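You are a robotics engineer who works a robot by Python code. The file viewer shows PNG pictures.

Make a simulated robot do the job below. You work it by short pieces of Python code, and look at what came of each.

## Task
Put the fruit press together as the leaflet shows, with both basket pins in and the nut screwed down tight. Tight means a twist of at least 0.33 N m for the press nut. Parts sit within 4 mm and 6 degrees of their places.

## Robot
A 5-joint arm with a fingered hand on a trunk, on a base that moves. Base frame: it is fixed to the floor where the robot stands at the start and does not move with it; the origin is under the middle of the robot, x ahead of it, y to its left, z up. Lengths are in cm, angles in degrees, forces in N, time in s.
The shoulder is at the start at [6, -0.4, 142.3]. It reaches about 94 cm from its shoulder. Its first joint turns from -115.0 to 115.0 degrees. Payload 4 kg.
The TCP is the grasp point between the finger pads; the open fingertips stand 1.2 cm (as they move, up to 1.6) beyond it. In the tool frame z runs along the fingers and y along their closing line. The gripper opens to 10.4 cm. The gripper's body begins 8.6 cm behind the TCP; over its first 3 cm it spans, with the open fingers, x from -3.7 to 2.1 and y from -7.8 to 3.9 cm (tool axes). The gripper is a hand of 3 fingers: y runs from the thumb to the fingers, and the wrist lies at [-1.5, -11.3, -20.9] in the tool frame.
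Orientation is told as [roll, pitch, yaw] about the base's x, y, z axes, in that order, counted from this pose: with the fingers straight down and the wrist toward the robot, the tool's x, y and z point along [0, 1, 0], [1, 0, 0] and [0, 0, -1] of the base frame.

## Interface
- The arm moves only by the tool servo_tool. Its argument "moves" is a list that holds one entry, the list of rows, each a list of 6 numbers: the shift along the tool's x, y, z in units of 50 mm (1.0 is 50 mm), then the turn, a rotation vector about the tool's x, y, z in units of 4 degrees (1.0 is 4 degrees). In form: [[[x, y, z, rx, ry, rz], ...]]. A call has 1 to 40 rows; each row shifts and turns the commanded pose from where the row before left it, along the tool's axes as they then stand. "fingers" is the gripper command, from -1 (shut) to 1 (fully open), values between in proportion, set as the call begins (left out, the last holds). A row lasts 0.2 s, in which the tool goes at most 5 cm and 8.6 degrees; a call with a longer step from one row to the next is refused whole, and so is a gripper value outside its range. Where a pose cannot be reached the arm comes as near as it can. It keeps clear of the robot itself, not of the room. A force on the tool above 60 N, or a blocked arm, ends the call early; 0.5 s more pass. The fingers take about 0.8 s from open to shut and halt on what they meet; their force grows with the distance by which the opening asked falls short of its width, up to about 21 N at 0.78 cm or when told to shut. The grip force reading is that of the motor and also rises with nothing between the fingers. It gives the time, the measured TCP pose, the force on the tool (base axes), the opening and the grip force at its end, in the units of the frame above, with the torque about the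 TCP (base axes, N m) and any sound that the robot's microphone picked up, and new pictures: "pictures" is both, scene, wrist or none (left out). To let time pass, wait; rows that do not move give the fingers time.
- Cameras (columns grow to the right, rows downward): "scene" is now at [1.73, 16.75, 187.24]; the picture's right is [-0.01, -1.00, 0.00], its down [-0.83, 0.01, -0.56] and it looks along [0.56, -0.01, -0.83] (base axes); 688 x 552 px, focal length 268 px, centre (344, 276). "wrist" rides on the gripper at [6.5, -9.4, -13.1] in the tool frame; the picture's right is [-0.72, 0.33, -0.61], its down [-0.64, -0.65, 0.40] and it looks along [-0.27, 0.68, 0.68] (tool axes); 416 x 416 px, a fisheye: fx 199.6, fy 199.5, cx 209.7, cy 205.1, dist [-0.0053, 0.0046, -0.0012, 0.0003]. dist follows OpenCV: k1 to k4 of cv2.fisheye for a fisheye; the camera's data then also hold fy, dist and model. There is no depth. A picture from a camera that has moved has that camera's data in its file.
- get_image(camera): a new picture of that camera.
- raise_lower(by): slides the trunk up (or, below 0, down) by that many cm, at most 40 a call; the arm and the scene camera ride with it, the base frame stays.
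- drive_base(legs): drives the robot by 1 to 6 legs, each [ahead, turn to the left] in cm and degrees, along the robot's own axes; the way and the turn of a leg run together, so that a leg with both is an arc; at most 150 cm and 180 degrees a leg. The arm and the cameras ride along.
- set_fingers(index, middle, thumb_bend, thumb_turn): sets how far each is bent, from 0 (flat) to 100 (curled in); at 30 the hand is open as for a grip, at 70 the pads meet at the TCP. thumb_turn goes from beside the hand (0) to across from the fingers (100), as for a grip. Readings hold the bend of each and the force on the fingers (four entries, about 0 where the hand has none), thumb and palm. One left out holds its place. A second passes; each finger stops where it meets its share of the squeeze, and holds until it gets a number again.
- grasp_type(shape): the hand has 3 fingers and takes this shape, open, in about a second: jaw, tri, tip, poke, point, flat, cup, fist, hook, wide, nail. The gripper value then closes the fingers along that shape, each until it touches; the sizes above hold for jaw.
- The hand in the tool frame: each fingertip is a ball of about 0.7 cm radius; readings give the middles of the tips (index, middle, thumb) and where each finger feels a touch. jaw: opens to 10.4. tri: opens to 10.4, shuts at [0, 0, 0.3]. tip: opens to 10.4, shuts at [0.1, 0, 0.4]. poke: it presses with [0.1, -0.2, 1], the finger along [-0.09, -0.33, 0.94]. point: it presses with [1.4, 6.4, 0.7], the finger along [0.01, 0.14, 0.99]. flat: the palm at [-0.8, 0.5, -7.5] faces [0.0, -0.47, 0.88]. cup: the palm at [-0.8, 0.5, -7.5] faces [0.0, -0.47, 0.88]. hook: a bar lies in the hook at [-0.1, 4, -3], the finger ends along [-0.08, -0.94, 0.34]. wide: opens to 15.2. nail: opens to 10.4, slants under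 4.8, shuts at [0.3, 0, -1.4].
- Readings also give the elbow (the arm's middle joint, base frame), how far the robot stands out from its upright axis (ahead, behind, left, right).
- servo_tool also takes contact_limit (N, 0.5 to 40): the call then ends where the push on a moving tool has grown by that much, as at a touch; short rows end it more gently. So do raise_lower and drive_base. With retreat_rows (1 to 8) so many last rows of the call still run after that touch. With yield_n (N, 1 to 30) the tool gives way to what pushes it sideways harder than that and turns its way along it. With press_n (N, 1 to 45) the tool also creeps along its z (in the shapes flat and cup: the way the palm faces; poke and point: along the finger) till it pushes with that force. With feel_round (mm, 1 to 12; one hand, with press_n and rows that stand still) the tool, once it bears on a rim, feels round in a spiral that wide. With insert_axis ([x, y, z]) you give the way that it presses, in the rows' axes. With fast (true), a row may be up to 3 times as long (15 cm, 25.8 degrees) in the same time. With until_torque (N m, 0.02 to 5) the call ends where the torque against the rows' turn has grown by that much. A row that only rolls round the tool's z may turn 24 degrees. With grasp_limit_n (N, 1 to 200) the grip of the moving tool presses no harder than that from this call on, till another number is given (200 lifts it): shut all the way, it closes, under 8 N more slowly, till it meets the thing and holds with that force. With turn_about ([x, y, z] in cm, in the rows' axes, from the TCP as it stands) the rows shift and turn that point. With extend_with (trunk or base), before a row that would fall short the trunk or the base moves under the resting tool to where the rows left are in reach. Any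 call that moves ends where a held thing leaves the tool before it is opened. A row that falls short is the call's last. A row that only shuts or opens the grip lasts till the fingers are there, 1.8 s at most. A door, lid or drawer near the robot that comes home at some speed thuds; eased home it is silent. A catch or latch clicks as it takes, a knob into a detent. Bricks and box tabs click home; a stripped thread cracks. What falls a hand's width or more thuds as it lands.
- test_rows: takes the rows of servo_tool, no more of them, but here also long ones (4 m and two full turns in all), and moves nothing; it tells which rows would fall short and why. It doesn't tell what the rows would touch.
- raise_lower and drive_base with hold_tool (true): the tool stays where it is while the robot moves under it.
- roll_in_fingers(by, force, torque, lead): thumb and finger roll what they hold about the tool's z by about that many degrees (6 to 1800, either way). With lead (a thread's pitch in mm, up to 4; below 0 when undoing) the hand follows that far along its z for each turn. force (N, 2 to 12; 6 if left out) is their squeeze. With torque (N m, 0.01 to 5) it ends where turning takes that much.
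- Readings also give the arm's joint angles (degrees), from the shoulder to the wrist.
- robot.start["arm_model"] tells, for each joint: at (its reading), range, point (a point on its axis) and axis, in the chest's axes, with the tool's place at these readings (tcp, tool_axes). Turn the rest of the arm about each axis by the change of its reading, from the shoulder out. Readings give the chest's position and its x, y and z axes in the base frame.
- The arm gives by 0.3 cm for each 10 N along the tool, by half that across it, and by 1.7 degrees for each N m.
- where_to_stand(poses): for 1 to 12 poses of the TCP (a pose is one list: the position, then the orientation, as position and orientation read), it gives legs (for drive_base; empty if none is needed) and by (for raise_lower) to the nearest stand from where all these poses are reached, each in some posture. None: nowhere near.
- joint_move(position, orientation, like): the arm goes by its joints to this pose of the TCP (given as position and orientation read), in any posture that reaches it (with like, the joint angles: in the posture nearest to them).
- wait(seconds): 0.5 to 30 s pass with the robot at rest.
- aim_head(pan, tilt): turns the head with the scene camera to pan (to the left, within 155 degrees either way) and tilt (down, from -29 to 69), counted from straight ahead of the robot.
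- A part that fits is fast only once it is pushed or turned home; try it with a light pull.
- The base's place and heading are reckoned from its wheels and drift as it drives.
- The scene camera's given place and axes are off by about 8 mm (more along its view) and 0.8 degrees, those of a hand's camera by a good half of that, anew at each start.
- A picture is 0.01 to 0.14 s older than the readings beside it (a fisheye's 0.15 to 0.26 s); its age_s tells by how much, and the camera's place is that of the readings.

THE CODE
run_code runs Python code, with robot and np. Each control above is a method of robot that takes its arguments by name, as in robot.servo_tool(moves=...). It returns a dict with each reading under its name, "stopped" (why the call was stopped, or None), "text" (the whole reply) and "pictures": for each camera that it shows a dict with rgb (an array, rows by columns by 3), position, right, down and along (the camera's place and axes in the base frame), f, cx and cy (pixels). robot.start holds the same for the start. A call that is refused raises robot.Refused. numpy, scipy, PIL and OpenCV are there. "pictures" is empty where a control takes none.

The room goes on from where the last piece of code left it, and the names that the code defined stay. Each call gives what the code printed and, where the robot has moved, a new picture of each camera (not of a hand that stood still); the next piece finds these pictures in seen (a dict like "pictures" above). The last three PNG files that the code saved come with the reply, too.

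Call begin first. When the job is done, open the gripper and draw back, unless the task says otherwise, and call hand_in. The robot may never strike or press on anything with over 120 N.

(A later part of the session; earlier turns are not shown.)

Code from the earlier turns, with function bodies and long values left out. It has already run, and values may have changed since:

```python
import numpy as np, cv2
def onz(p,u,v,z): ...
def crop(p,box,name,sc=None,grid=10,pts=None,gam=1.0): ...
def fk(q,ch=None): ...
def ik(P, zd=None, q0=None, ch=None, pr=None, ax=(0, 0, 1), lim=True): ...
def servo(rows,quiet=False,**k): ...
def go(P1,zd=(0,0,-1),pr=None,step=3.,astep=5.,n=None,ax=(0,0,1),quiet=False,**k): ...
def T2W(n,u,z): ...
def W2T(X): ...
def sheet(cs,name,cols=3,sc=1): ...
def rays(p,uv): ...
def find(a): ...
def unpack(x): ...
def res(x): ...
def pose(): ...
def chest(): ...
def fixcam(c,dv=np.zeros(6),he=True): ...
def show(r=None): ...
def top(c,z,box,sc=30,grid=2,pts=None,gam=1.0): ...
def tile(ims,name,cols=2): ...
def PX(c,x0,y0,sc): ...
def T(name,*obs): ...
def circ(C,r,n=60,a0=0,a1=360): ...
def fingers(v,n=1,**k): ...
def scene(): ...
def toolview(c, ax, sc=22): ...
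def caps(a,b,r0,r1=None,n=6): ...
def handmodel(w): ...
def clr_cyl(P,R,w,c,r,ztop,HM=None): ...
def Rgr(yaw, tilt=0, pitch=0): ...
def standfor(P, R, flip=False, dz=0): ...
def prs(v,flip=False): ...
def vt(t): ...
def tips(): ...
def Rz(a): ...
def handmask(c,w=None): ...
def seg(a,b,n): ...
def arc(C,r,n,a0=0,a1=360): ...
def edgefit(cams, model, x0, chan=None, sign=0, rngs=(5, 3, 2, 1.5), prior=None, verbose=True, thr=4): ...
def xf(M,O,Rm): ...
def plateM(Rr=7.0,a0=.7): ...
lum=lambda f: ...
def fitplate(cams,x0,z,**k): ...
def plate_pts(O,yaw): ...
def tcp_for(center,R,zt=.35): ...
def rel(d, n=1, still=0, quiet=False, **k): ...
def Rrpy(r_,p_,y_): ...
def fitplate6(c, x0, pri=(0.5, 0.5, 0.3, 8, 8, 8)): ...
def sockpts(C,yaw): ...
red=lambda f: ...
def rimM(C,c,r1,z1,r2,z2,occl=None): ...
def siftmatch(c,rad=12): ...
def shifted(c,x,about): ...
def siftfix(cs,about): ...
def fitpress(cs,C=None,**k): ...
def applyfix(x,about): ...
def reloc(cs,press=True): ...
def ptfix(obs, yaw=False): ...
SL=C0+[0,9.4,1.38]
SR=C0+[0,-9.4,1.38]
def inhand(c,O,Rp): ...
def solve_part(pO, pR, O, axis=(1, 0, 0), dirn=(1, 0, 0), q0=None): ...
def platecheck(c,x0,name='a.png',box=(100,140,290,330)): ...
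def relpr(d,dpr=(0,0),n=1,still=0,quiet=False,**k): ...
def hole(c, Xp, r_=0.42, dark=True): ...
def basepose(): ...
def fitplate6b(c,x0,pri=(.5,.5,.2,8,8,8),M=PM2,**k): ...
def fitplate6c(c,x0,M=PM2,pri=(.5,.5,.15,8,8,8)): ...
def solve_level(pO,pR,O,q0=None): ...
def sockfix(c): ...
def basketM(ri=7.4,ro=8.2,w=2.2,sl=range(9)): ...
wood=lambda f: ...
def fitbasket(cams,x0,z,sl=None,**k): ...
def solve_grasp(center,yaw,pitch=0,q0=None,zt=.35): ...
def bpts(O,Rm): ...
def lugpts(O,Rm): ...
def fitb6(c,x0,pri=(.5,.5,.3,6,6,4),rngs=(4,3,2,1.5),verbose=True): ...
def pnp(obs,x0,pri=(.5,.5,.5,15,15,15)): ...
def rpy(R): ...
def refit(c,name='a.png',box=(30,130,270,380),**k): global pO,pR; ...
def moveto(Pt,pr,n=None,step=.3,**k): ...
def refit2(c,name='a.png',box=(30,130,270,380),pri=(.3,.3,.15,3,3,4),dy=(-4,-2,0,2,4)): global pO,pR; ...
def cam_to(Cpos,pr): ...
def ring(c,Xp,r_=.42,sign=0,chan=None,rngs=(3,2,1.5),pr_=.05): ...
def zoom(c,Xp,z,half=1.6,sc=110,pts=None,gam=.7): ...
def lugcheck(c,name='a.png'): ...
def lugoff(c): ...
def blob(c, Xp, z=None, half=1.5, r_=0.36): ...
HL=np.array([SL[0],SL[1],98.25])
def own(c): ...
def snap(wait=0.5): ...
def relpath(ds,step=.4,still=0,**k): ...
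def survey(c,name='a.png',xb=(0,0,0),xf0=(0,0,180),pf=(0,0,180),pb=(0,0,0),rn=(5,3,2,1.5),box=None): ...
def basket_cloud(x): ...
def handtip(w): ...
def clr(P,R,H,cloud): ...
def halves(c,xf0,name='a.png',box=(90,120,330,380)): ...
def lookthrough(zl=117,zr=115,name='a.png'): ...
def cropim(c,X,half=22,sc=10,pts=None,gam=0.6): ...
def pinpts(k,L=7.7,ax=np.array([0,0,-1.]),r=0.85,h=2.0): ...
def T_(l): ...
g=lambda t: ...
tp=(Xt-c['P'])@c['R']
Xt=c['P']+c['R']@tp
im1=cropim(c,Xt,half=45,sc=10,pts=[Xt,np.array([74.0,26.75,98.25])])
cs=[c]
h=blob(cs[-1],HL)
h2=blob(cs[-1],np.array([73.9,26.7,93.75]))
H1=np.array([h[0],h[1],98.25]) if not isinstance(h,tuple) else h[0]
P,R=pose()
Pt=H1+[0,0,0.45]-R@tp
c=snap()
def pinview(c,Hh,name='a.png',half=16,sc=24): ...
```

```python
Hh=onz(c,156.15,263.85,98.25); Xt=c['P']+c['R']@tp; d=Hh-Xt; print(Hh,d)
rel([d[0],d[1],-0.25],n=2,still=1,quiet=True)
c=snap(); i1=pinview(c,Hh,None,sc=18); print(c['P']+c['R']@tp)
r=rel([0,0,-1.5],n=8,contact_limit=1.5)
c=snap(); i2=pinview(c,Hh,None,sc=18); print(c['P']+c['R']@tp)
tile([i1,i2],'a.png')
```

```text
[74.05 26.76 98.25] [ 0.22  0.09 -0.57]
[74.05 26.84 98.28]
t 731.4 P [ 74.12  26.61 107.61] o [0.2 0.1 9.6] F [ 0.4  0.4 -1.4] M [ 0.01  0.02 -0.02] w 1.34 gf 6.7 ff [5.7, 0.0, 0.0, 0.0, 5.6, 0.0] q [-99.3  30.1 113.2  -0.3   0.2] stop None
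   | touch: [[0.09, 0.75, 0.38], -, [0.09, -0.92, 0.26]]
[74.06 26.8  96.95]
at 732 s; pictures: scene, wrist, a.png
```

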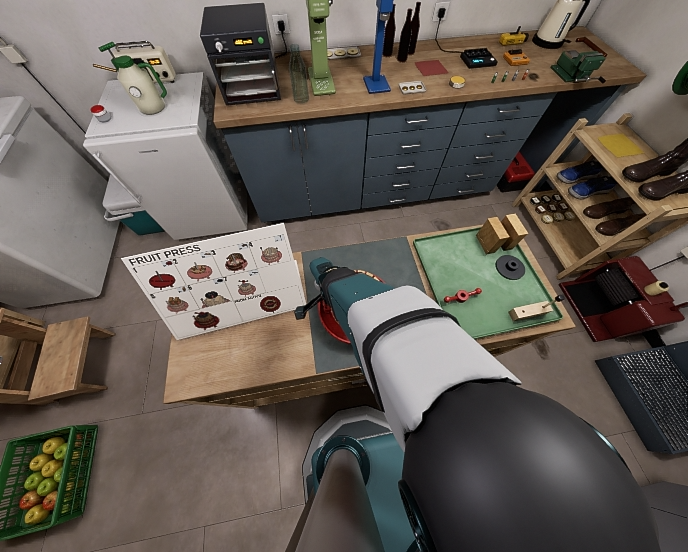

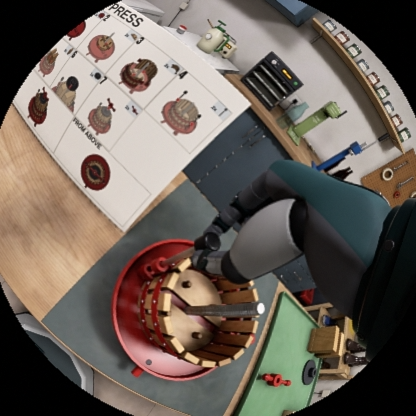

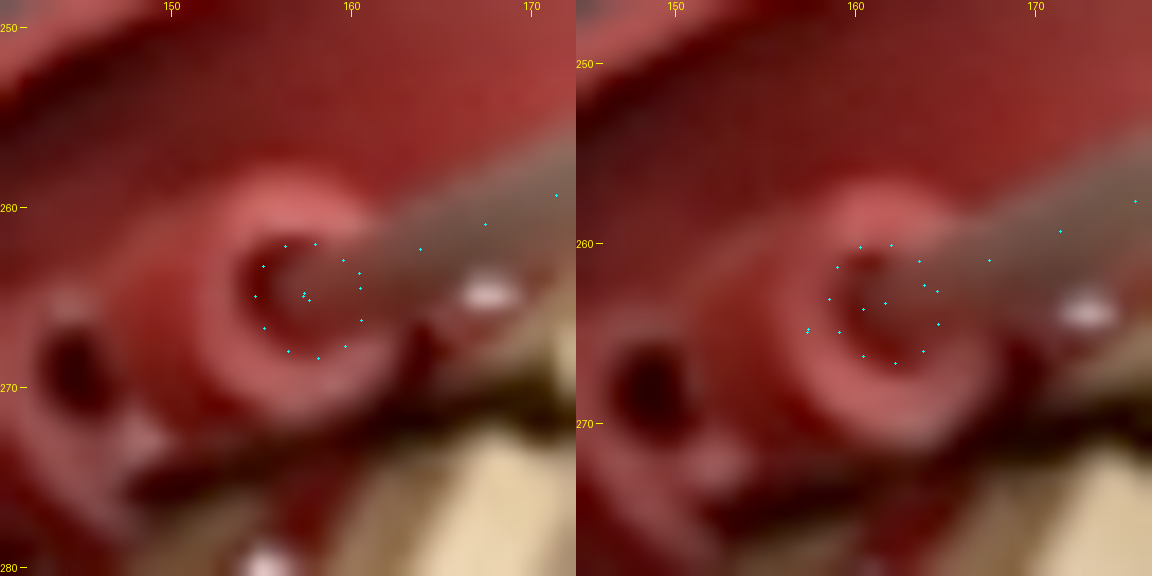

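```python
t=robot.test_rows(moves=[[[0,0,0.2,0,0,0]]*10]); print(t['text'][:600])
```

```text
every row is in reach
fingertips at the last pose, as now bent (base frame): [[64.2, 49.1, 97.3], [63.2, 47.7, 103.6], [61.7, 47.8, 97.4]]
at 732 s; pictures: scene, wrist
```

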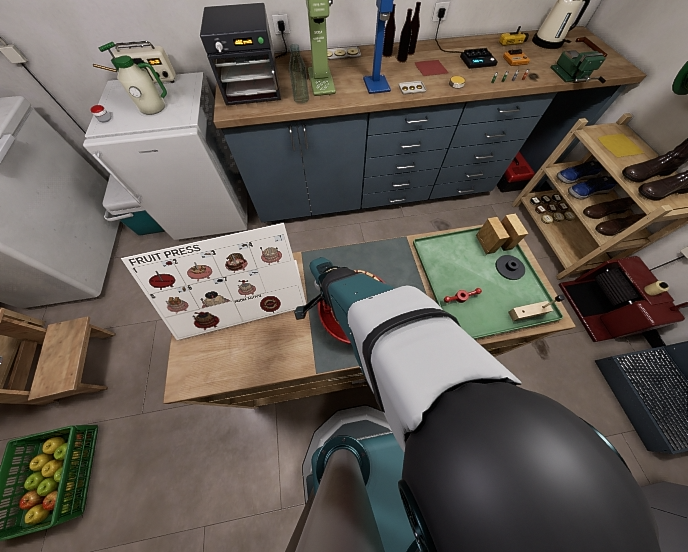

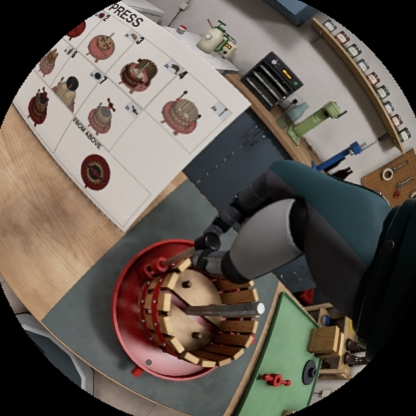

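```python
r=rel([-0.06,-0.03,-2.6],n=8,contact_limit=2)
if not r['stopped']:
    r=rel([0,0,-3.6],n=18,contact_limit=2)
c=snap(); print(c['P']+c['R']@tp)
cropim(c,np.array([74,26.75,96]),half=30,sc=14,pts=[c['P']+c['R']@np.array([0.06,-0.04,s]) for s in np.arange(0.86,10.9,1)]).save('a.png')
```

```text
t 733.8 P [ 73.88  26.74 105.29] o [0.2 0.  9.6] F [-0.2  0.5 -0.5] M [ 0.05 -0.05  0.01] w 1.34 gf 7.2 ff [5.8, 0.0, 0.1, 0.0, 5.5, 0.0] q [-99.3  33.  113.7  -3.7   0.2] stop None
   | touch: [[0.09, 0.78, 0.4], -, [0.07, -0.82, 0.3]]
t 737.7 P [ 73.88  26.65 101.45] o [0.2 0.1 9.6] F [ 1.  -0.4  0. ] M [ 0.06 -0.02 -0.03] w 1.42 gf 6.8 ff [5.9, 0.0, 0.1, 0.0, 5.6, 0.0] q [-99.3  38.1 113.   -8.    0.2] stop None
   | touch: [[0.04, 0.86, 0.35], -, [0.15, -0.91, 0.39]]
[73.86 26.68 90.68]
at 738 s; pictures: scene, wrist, a.png
```

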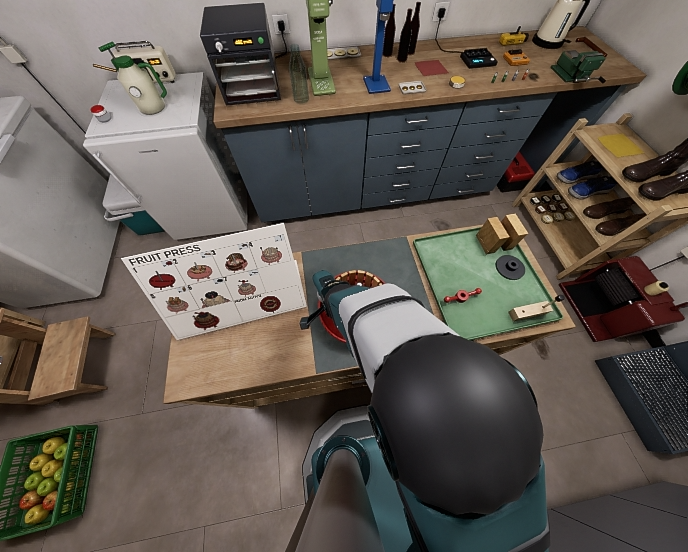

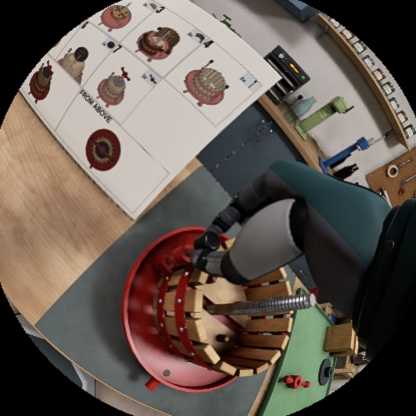

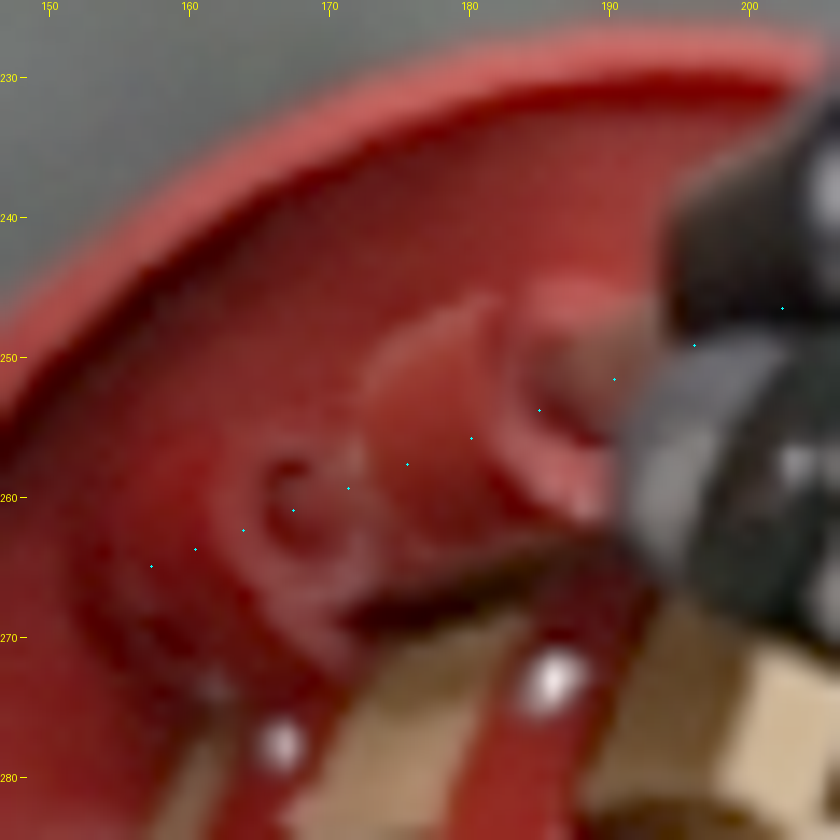

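```python
r=rel([0,0,-2.6],n=16,contact_limit=2)
c=snap(); print(c['P']+c['R']@tp)
cropim(c,np.array([74,26.75,96]),half=30,sc=14,pts=[c['P']+c['R']@np.array([0.06,-0.04,s]) for s in np.arange(0.86,10.9,1)]).save('a.png')
```

```text
t 739.4 P [ 73.94  26.83 101.34] o [0.2 0.1 9.6] F [-0.1 -0.6  0.3] M [-0.01 -0.03 -0.02] w 1.39 gf 6.9 ff [6.4, 0.1, 0.0, 0.0, 6.3, 0.0] q [-99.3  38.4 113.   -8.3   0.2] stop stopped in row 3: the force on the tool changed by as much as was asked; the commanded pose now lies on the row's line, as far along as the tool got
   | touch: [[0.11, 0.77, 0.43], -, [0.08, -0.99, 0.29]]
   | stopped in row 3: the force on the tool changed by as much as was asked; the commanded pose now lies on the row's line, as far along as the tool got
[73.92 26.86 90.47]
at 740 s; pictures: scene, wrist, a.png
```

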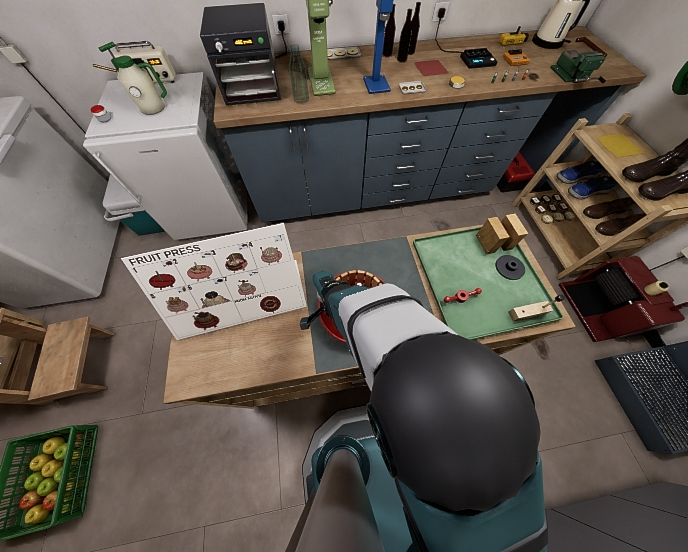

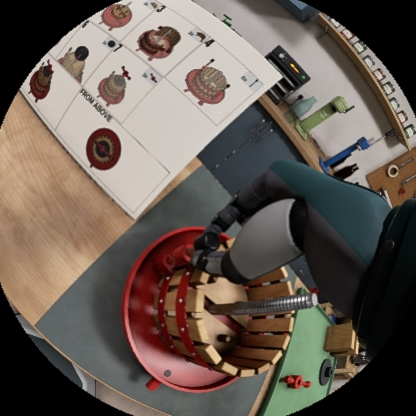

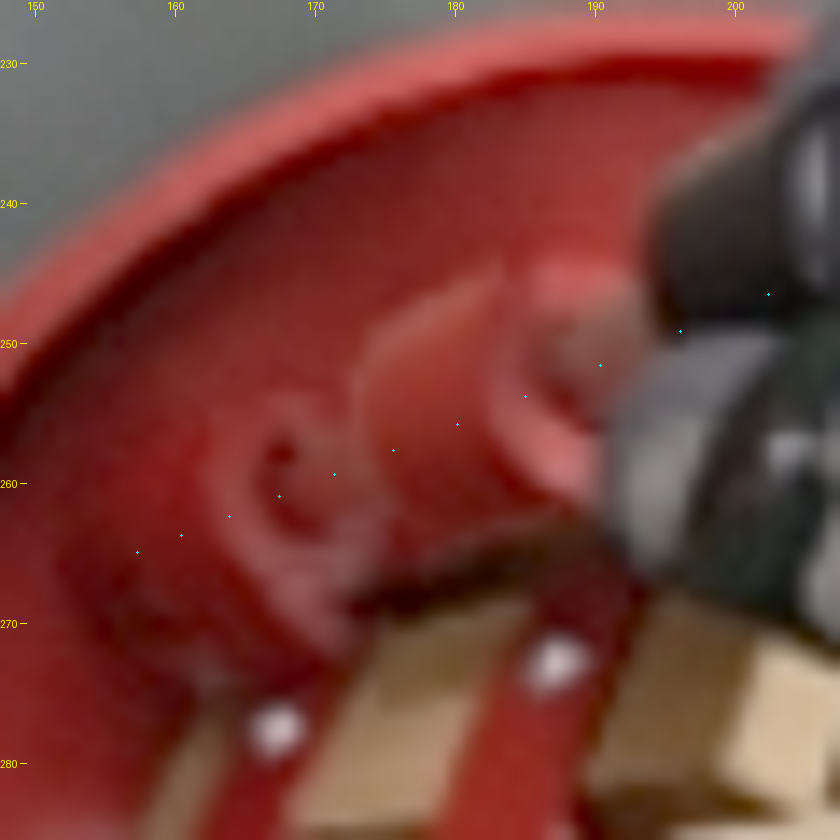

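```python
r=rel([0,0,-0.6],n=8,contact_limit=3.5)
print(pose()[0][2]-10.95)
fingers(-0.35,n=3)
rel([0,0,2.0],n=4,quiet=True)
c=snap()
rel([0,0,5],n=3,quiet=True)
c2=snap()
crop(c,(0,0,290,230),'b.png',sc=4)
tile([cropim(c_,np.array([74,26.75,98]),half=36,sc=9,pts=pinpts(np.array([73.95,26.75,101.85]),h=1.5,L=11.4)) for c_ in (c,c2)],'a.png')
```

```text
t 741.3 P [ 74.02  26.64 101.21] o [0.2 0.1 9.6] F [ 0.7 -0.1  0.7] M [-0.02  0.01 -0.04] w 1.45 gf 7.7 ff [6.4, 0.0, 0.0, 0.0, 6.5, 0.2] q [-99.2  38.4 112.9  -8.2   0.1] stop stopped in row 4: the force on the tool changed by as much as was asked; the commanded pose now lies on the row's line, as far along as the tool got
   | touch: [[0.15, 0.77, 0.38], -, [0.2, -0.97, 0.31]]
   | stopped in row 4: the force on the tool changed by as much as was asked; the commanded pose now lies on the row's line, as far along as the tool got
90.25999999999999
at 746 s; pictures: scene, wrist, b.png, a.png
```

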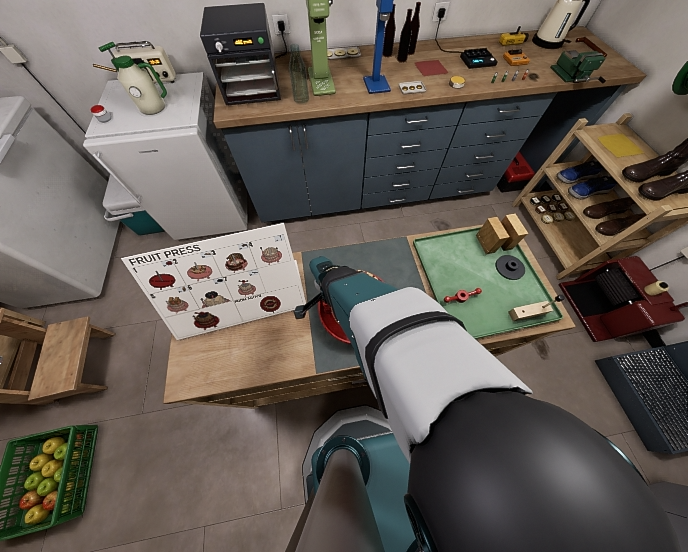

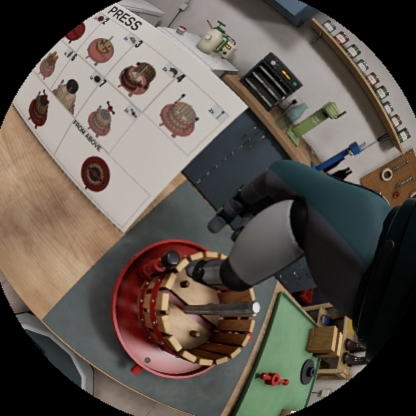

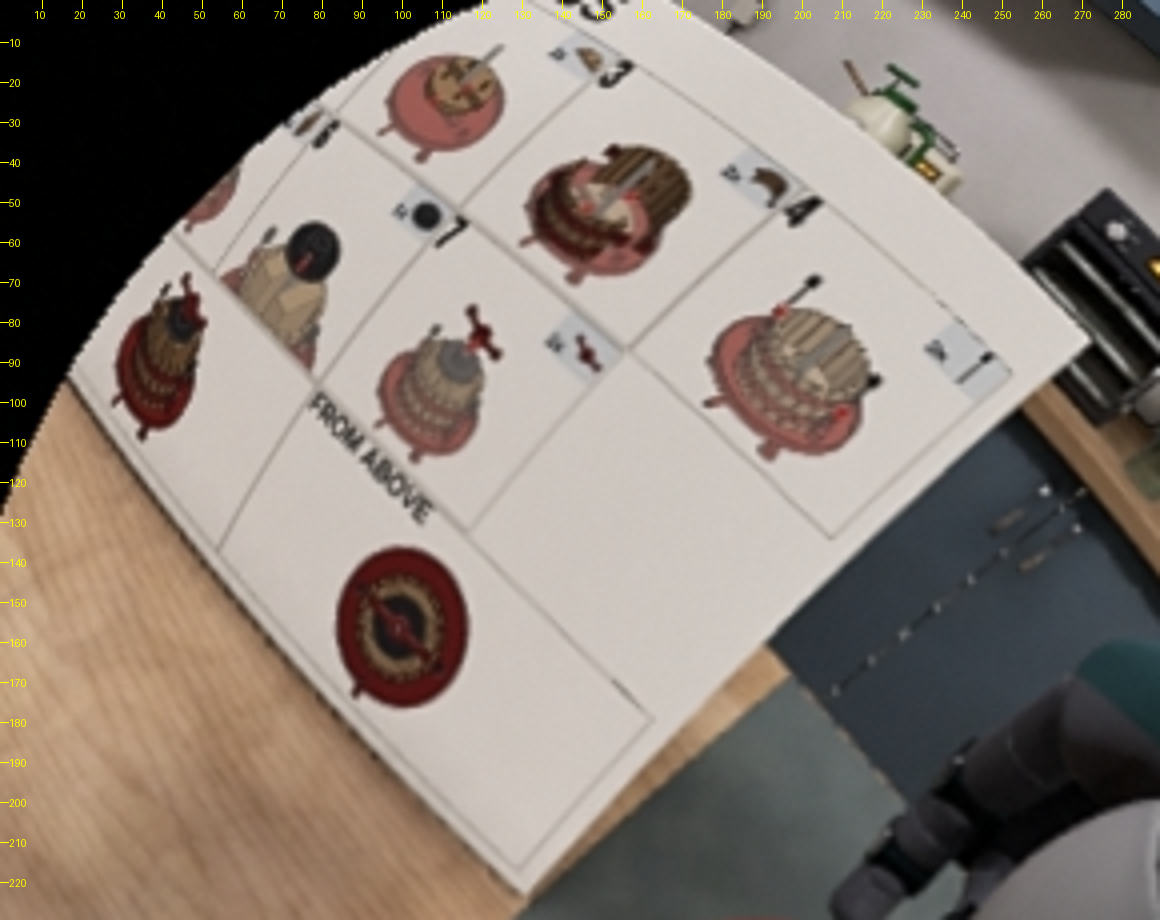

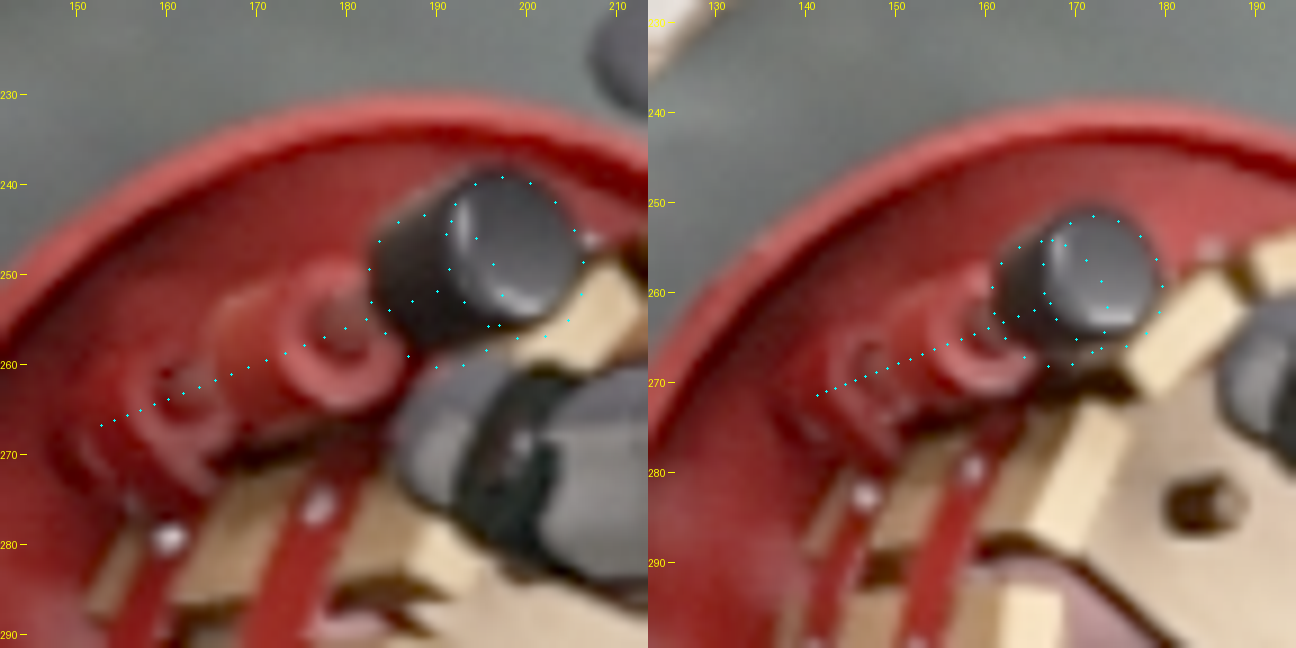

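```python
go([70,22,114],pr=(143,0),quiet=True)
go([62,-10,114],pr=(143,0),quiet=True)
K2=np.array([63.6,-42.12,97.1])
q,_=ik(K2,pr=(143,0)); Rg=fk(q)[1]
Pg=K2-Rg@np.array([0.08,-0.05,0.28])
go(Pg+[0,0,7],pr=(143,0),quiet=True)
c=snap(); kt=np.array([63.6,-42.12,97.85])
i1=cropim(c,K2-[0,0,2],half=28,sc=10,pts=pinpts(kt,h=1.5,L=8))
go(Pg+[0,0,2.2],pr=(143,0),quiet=True)
c=snap()
i2=cropim(c,K2-[0,0,2],half=28,sc=10,pts=pinpts(kt,h=1.5,L=8)+list(c['tips']))
tile([i1,i2],'a.png'); print((K2-c['P'])@c['R'])
```

```text
[0.23 0.11 2.71]
at 755 s; pictures: scene, wrist, a.png
```

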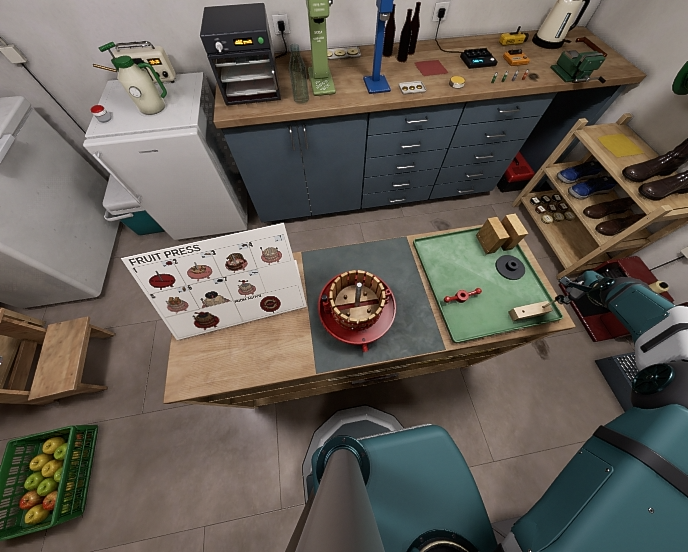

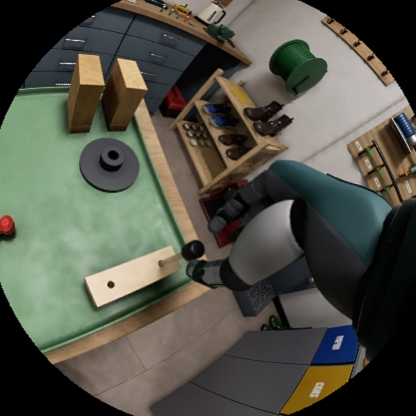

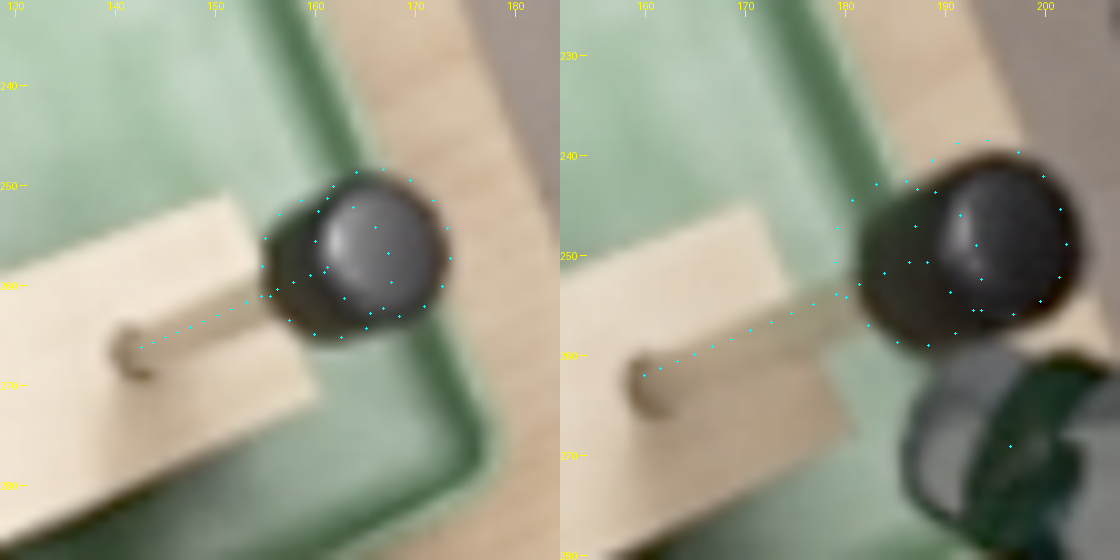

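```python
rel([0,0,-2.3],n=4,still=1)
c=snap()
kt=c['P']+c['R']@np.array([0.08,-0.05,-0.47])
cropim(c,kt-[0,0,1],half=36,sc=11,pts=pinpts(kt,h=1.5,L=8)+list(c['tips'])).save('a.png'); print((K2-c['P'])@c['R'])
```

```text
t 755.8 P [ 63.49 -42.04  97.55] o [  0.3   0.3 -54.3] F [ 0.2  0.5 -1. ] M [ 0.07 -0.04  0.02] w 3.45 gf 0.0 ff [0.0, 0.1, 0.0, 0.0, 0.0, 0.0] q [-35.8  64.2  66.5  12.5   0.4] stop None
[-0.01  0.1   0.44]
at 756 s; pictures: scene, wrist, a.png
```

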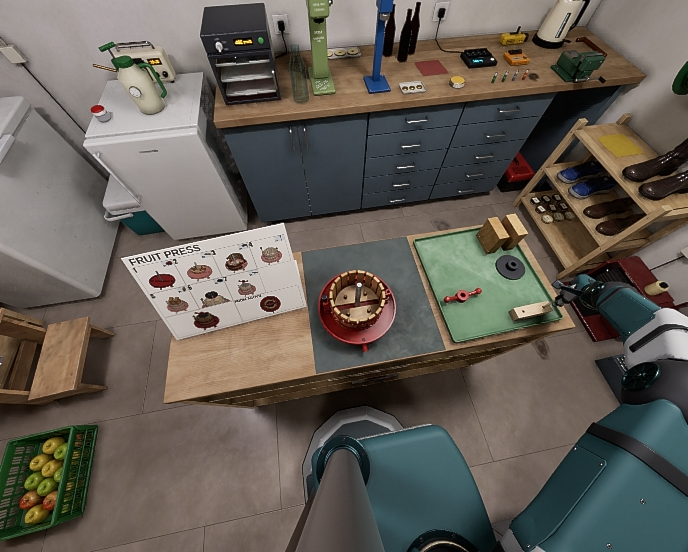

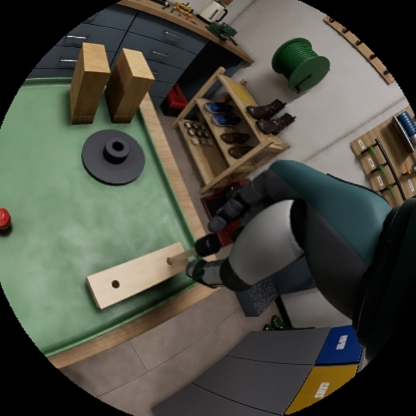

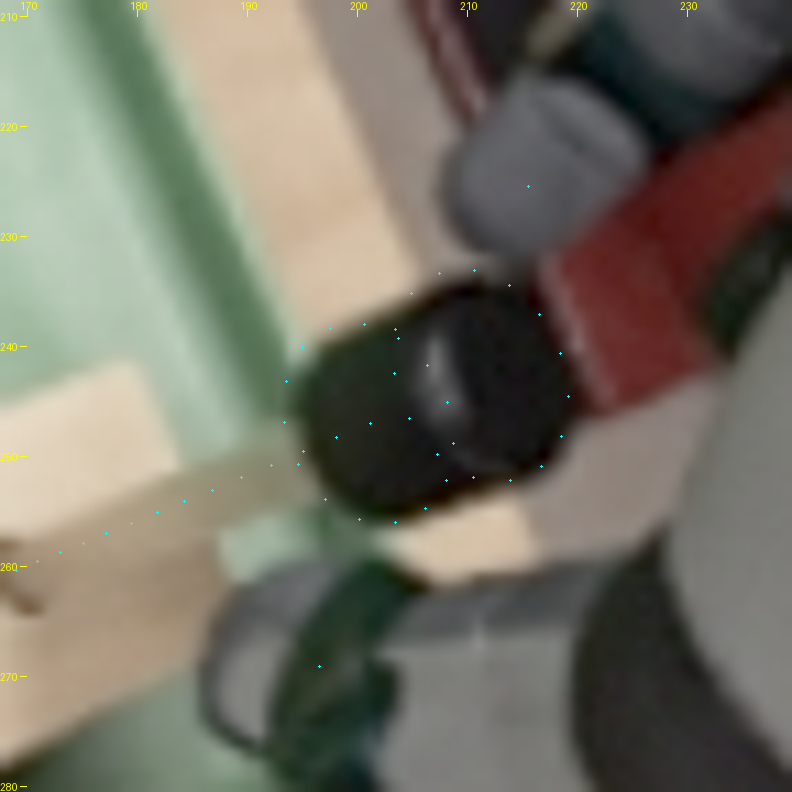

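```python
r=servo([[0]*6]*3,fingers=-1,grasp_limit_n=7)
r=rel([0,0,1.0],n=4,still=1)
r=rel([0,0,3.6],n=9,still=1,contact_limit=4)
c=snap()
i1=cropim(c,c['P']+c['R']@np.array([0,0,6.]),half=32,sc=10,pts=[c['P']+c['R']@np.array([0.06,-0.04,s]) for s in np.arange(0.86,10.9,1)])
rel([0,2.5,-0.3],n=3,quiet=True)
r=rel([0,0,-2.0],n=14,contact_limit=1.5)
c=snap(); print(c['P'])
i2=cropim(c,c['P']+c['R']@np.array([0,0,6.]),half=32,sc=10,pts=[c['P']+c['R']@np.array([0.06,-0.04,s]) for s in np.arange(0.86,10.9,1)])
tile([i1,i2],'a.png')
```

```text
t 758.4 P [ 63.48 -42.04  97.56] o [  0.3   0.3 -54.3] F [-0.6  0.2 -0.3] M [ 0.01 -0.03 -0.02] w 1.5 gf 7.0 ff [5.7, 0.2, 0.0, 0.0, 5.6, 0.0] q [-35.7  64.2  66.5  12.5   0.4] stop None
   | mean force: [0.0, -0.08, 0.09]
   | touch: [[0.08, 0.8, 0.43], -, [-0.07, -0.99, 0.29]]
t 759.7 P [ 63.44 -42.1   98.59] o [  0.3   0.3 -54.3] F [ 0.  -0.2 -0.4] M [ 0.01 -0.   -0.02] w 1.5 gf 7.1 ff [5.6, 0.0, 0.0, 0.1, 5.6, 0.1] q [-35.7  63.   67.   13.2   0.4] stop None
   | touch: [[0.2, 0.81, 0.4], -, [-0.03, -1.04, 0.33]]
t 762.1 P [ 63.47 -42.02 102.1 ] o [  0.3   0.3 -54.3] F [-0.1 -0.1 -0.9] M [-0.01  0.01  0.01] w 1.38 gf 7.4 ff [5.9, 0.1, 0.0, 0.0, 5.9, 0.0] q [-35.7  59.1  68.   16.1   0.4] stop None
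   | touch: [[0.11, 0.8, 0.44], -, [0.03, -0.86, 0.31]]
t 765.9 P [ 63.58 -39.54 101.03] o [  0.5   0.2 -53.2] F [-0.1  0.3  0.9] M [0.01 0.01 0.  ] w 1.36 gf 7.2 ff [5.7, 0.1, 0.1, 0.1, 5.6, 0.0] q [-37.   57.1  74.4  11.6   0.6] stop stopped in row 9: the force on the tool changed by as much as was asked; the commanded pose now lies on the row's line, as far along as the tool got
   | touch: [[0.1, 0.76, 0.35], -, [0.02, -0.94, 0.31]]
   | stopped in row 9: the force on the tool changed by as much as was asked; the commanded pose now lies on the row's line, as far along as the tool got
[ 63.65 -39.73 100.96]
at 766 s; pictures: scene, wrist, a.png
```

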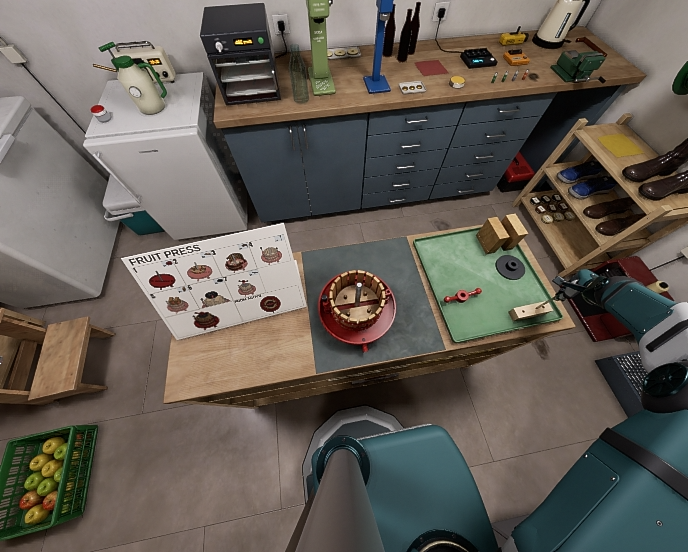

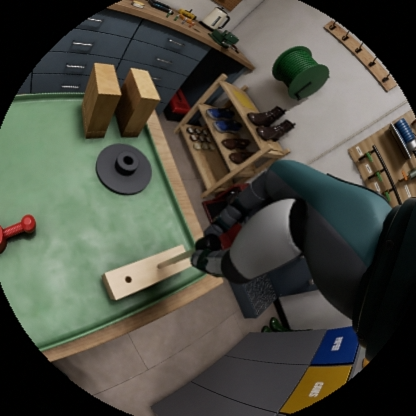

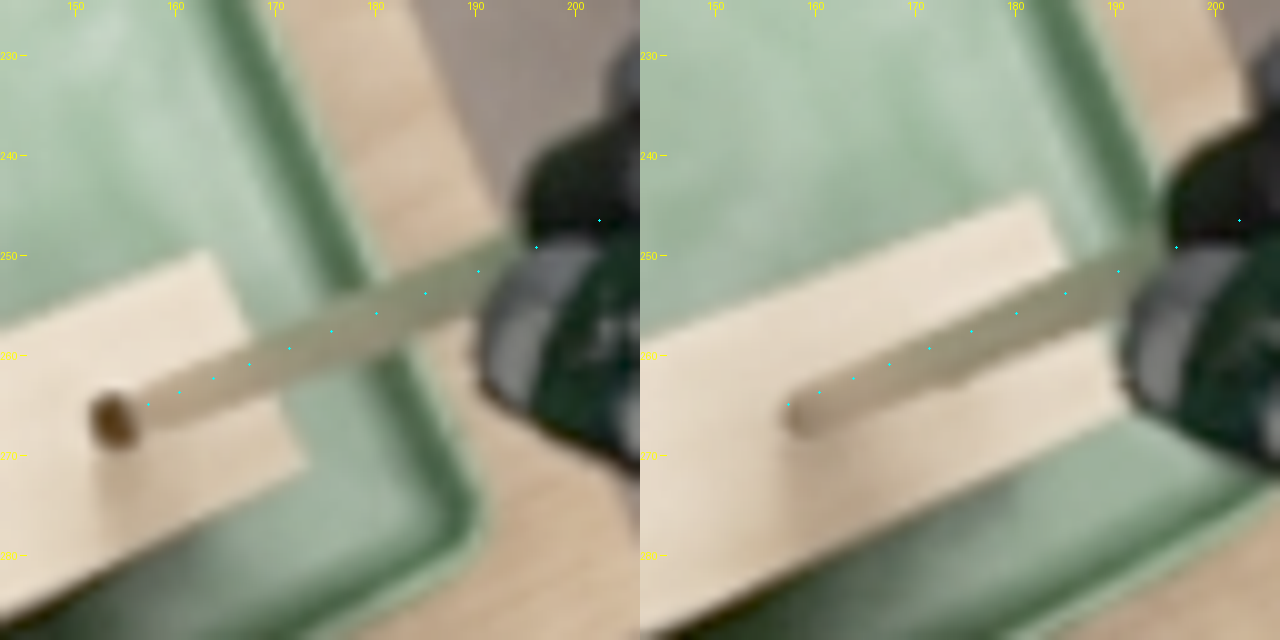

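```python
Xt=onz(c,158.8,265.8,90.0); tp=(Xt-c['P'])@c['R']; print(Xt,tp)
rel([0,0,3],n=3,quiet=True)
go([63.6,-39,114],pr=(143,0),quiet=True)
go([66,-10,115],pr=(143,0),quiet=True)
go([73.9,7.8,113],pr=(143,0),quiet=True)
c=snap()
HR=np.array([73.92,7.85,98.25]); h=blob(c,HR); print(h)
H1=np.array([h[0],h[1],98.25])
i1=pinview(c,H1,None,half=20,sc=16)
P,R=pose()
moveto(H1+[0,0,0.6]-R@tp,(143,0),step=0.6)
c=snap(); print(c['P']+c['R']@tp)
i2=pinview(c,H1,None,half=16,sc=20)
tile([i1,i2],'a.png')
```

```text
[ 63.55 -39.8   90.  ] [-0.19  0.02 10.96]
[73.88  7.84]
t 775.1 P [ 73.99   8.05 109.89] o [  0.1  -0.4 -10. ] F [-0.7 -0.2 -0.1] M [ 0.04 -0.01 -0.01] w 1.35 gf 6.8 ff [5.6, 0.0, 0.1, 0.1, 5.5, 0.0] q [-79.9  26.5 114.4   1.8   0.3] stop None
   | touch: [[0.03, 0.81, 0.38], -, [0.02, -0.93, 0.33]]
[74.11  7.69 99.09]
at 776 s; pictures: scene, wrist, a.png
```

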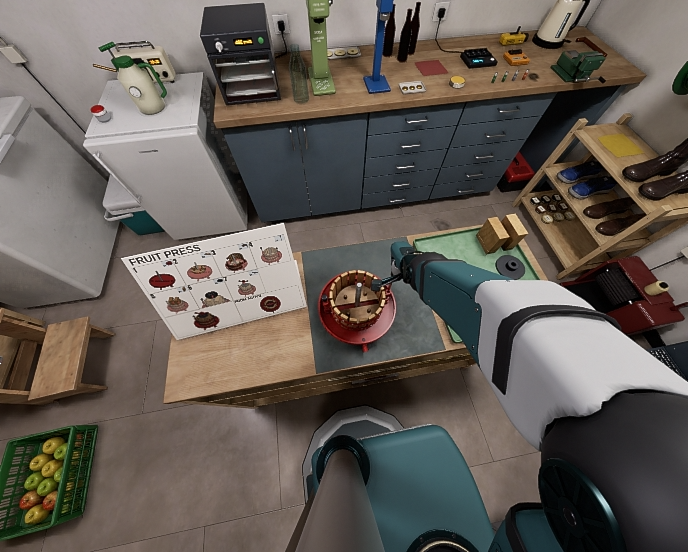

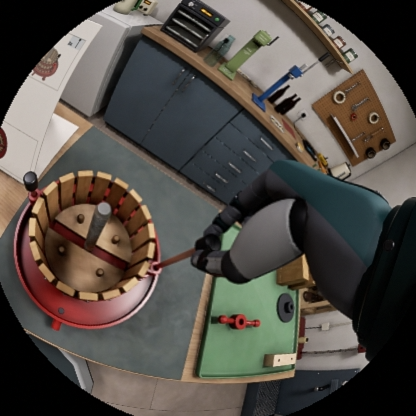

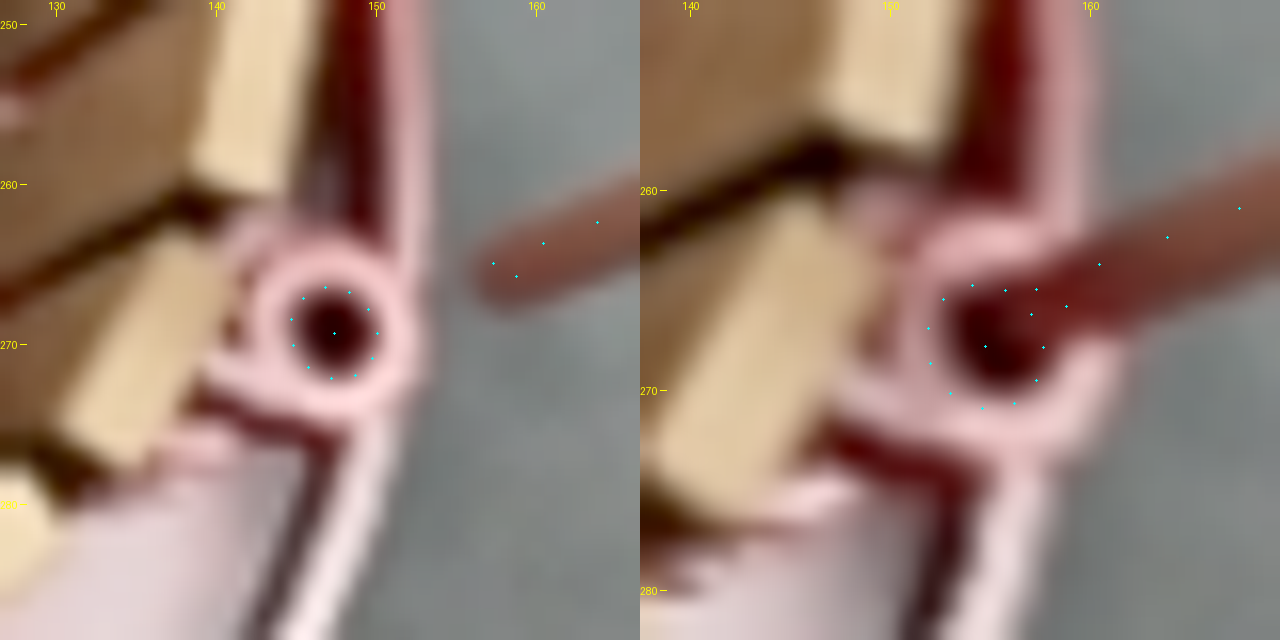

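```python
Hh=onz(c,155.5,267.2,98.25); Xt0=c['P']+c['R']@tp; Xt=onz(c,158.2,265.4,Xt0[2]); tp=(Xt-c['P'])@c['R']; d=Hh-Xt; print(Hh,d,tp)
rel([d[0],d[1],-0.4],n=2,still=1,quiet=True)
c=snap(); i1=pinview(c,Hh,None,sc=18); print(c['P']+c['R']@tp)
r=rel([0,0,-1.6],n=8,contact_limit=1.5)
c=snap(); i2=pinview(c,Hh,None,sc=18); print(c['P']+c['R']@tp)
tile([i1,i2],'a.png')
```

```text
[74.01  7.77 98.25] [-0.12 -0.01 -0.84] [-0.1   0.02 10.96]
[74.01  7.84 98.73]
t 778.7 P [ 74.01   7.95 108.04] o [ -0.   -0.3 -10.1] F [ 0.3 -0.  -0.7] M [-0.03  0.02 -0.01] w 1.35 gf 7.2 ff [5.4, 0.0, 0.0, 0.0, 5.4, 0.0] q [-79.7  28.8 114.9  -0.9   0.1] stop None
   | touch: [[0.06, 0.8, 0.36], -, [-0.02, -0.87, 0.28]]
[73.9   7.81 97.11]
at 779 s; pictures: scene, wrist, a.png
```

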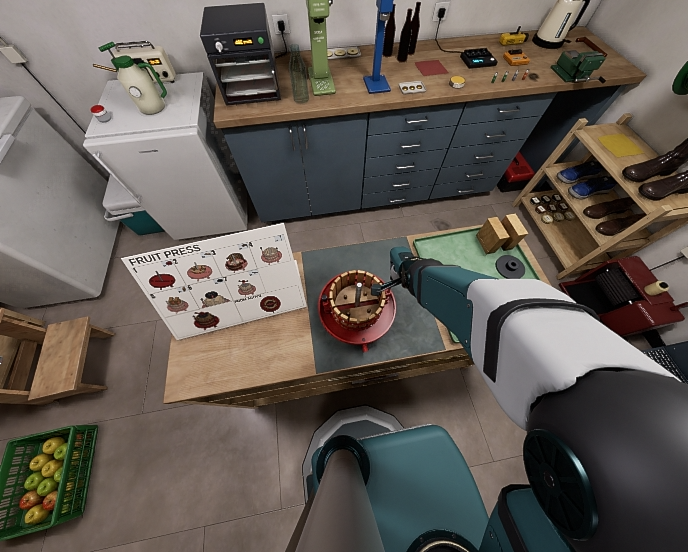

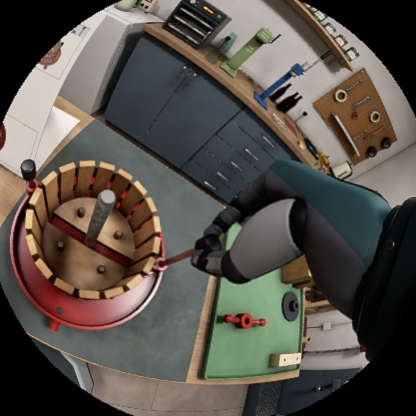

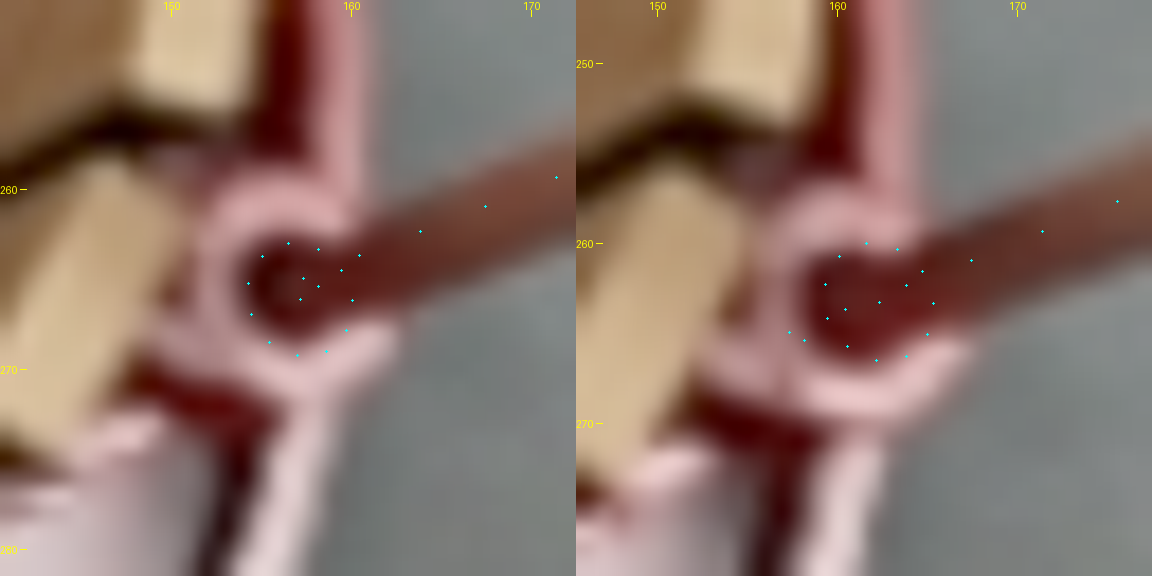

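```python
r=rel([-0.03,0.0,-2.8],n=8,contact_limit=2)
if not r['stopped']:
    r=rel([0,0,-4.6],n=23,contact_limit=2)
c=snap(); print(c['P']+c['R']@tp)
cropim(c,np.array([73.95,7.8,96]),half=30,sc=14,pts=[c['P']+c['R']@np.array([0.0,-0.04,s]) for s in np.arange(0.96,11,1)]).save('a.png')
```

```text
t 781.4 P [ 73.86   7.93 105.14] o [ -0.   -0.3 -10. ] F [ 0.6 -0.3 -0.6] M [-0.04 -0.04 -0.01] w 1.35 gf 6.8 ff [5.4, 0.0, 0.0, 0.0, 5.4, 0.0] q [-79.8  32.4 115.1  -4.8   0.2] stop None
   | touch: [[0.06, 0.76, 0.37], -, [0.05, -0.8, 0.22]]
t 786.1 P [ 74.01   7.93 101.53] o [  0.   -0.4 -10. ] F [-1.   0.   0.5] M [-0.03 -0.01  0.02] w 1.35 gf 7.1 ff [5.7, 0.0, 0.1, 0.1, 5.5, 0.1] q [-79.8  37.6 114.3  -9.3   0.2] stop stopped in row 21: the force on the tool changed by as much as was asked; the commanded pose now lies on the row's line, as far along as the tool got
   | touch: [[0.11, 0.79, 0.4], -, [0.03, -0.88, 0.36]]
   | stopped in row 21: the force on the tool changed by as much as was asked; the commanded pose now lies on the row's line, as far along as the tool got
[74.11  7.83 90.68]
at 787 s; pictures: scene, wrist, a.png
```

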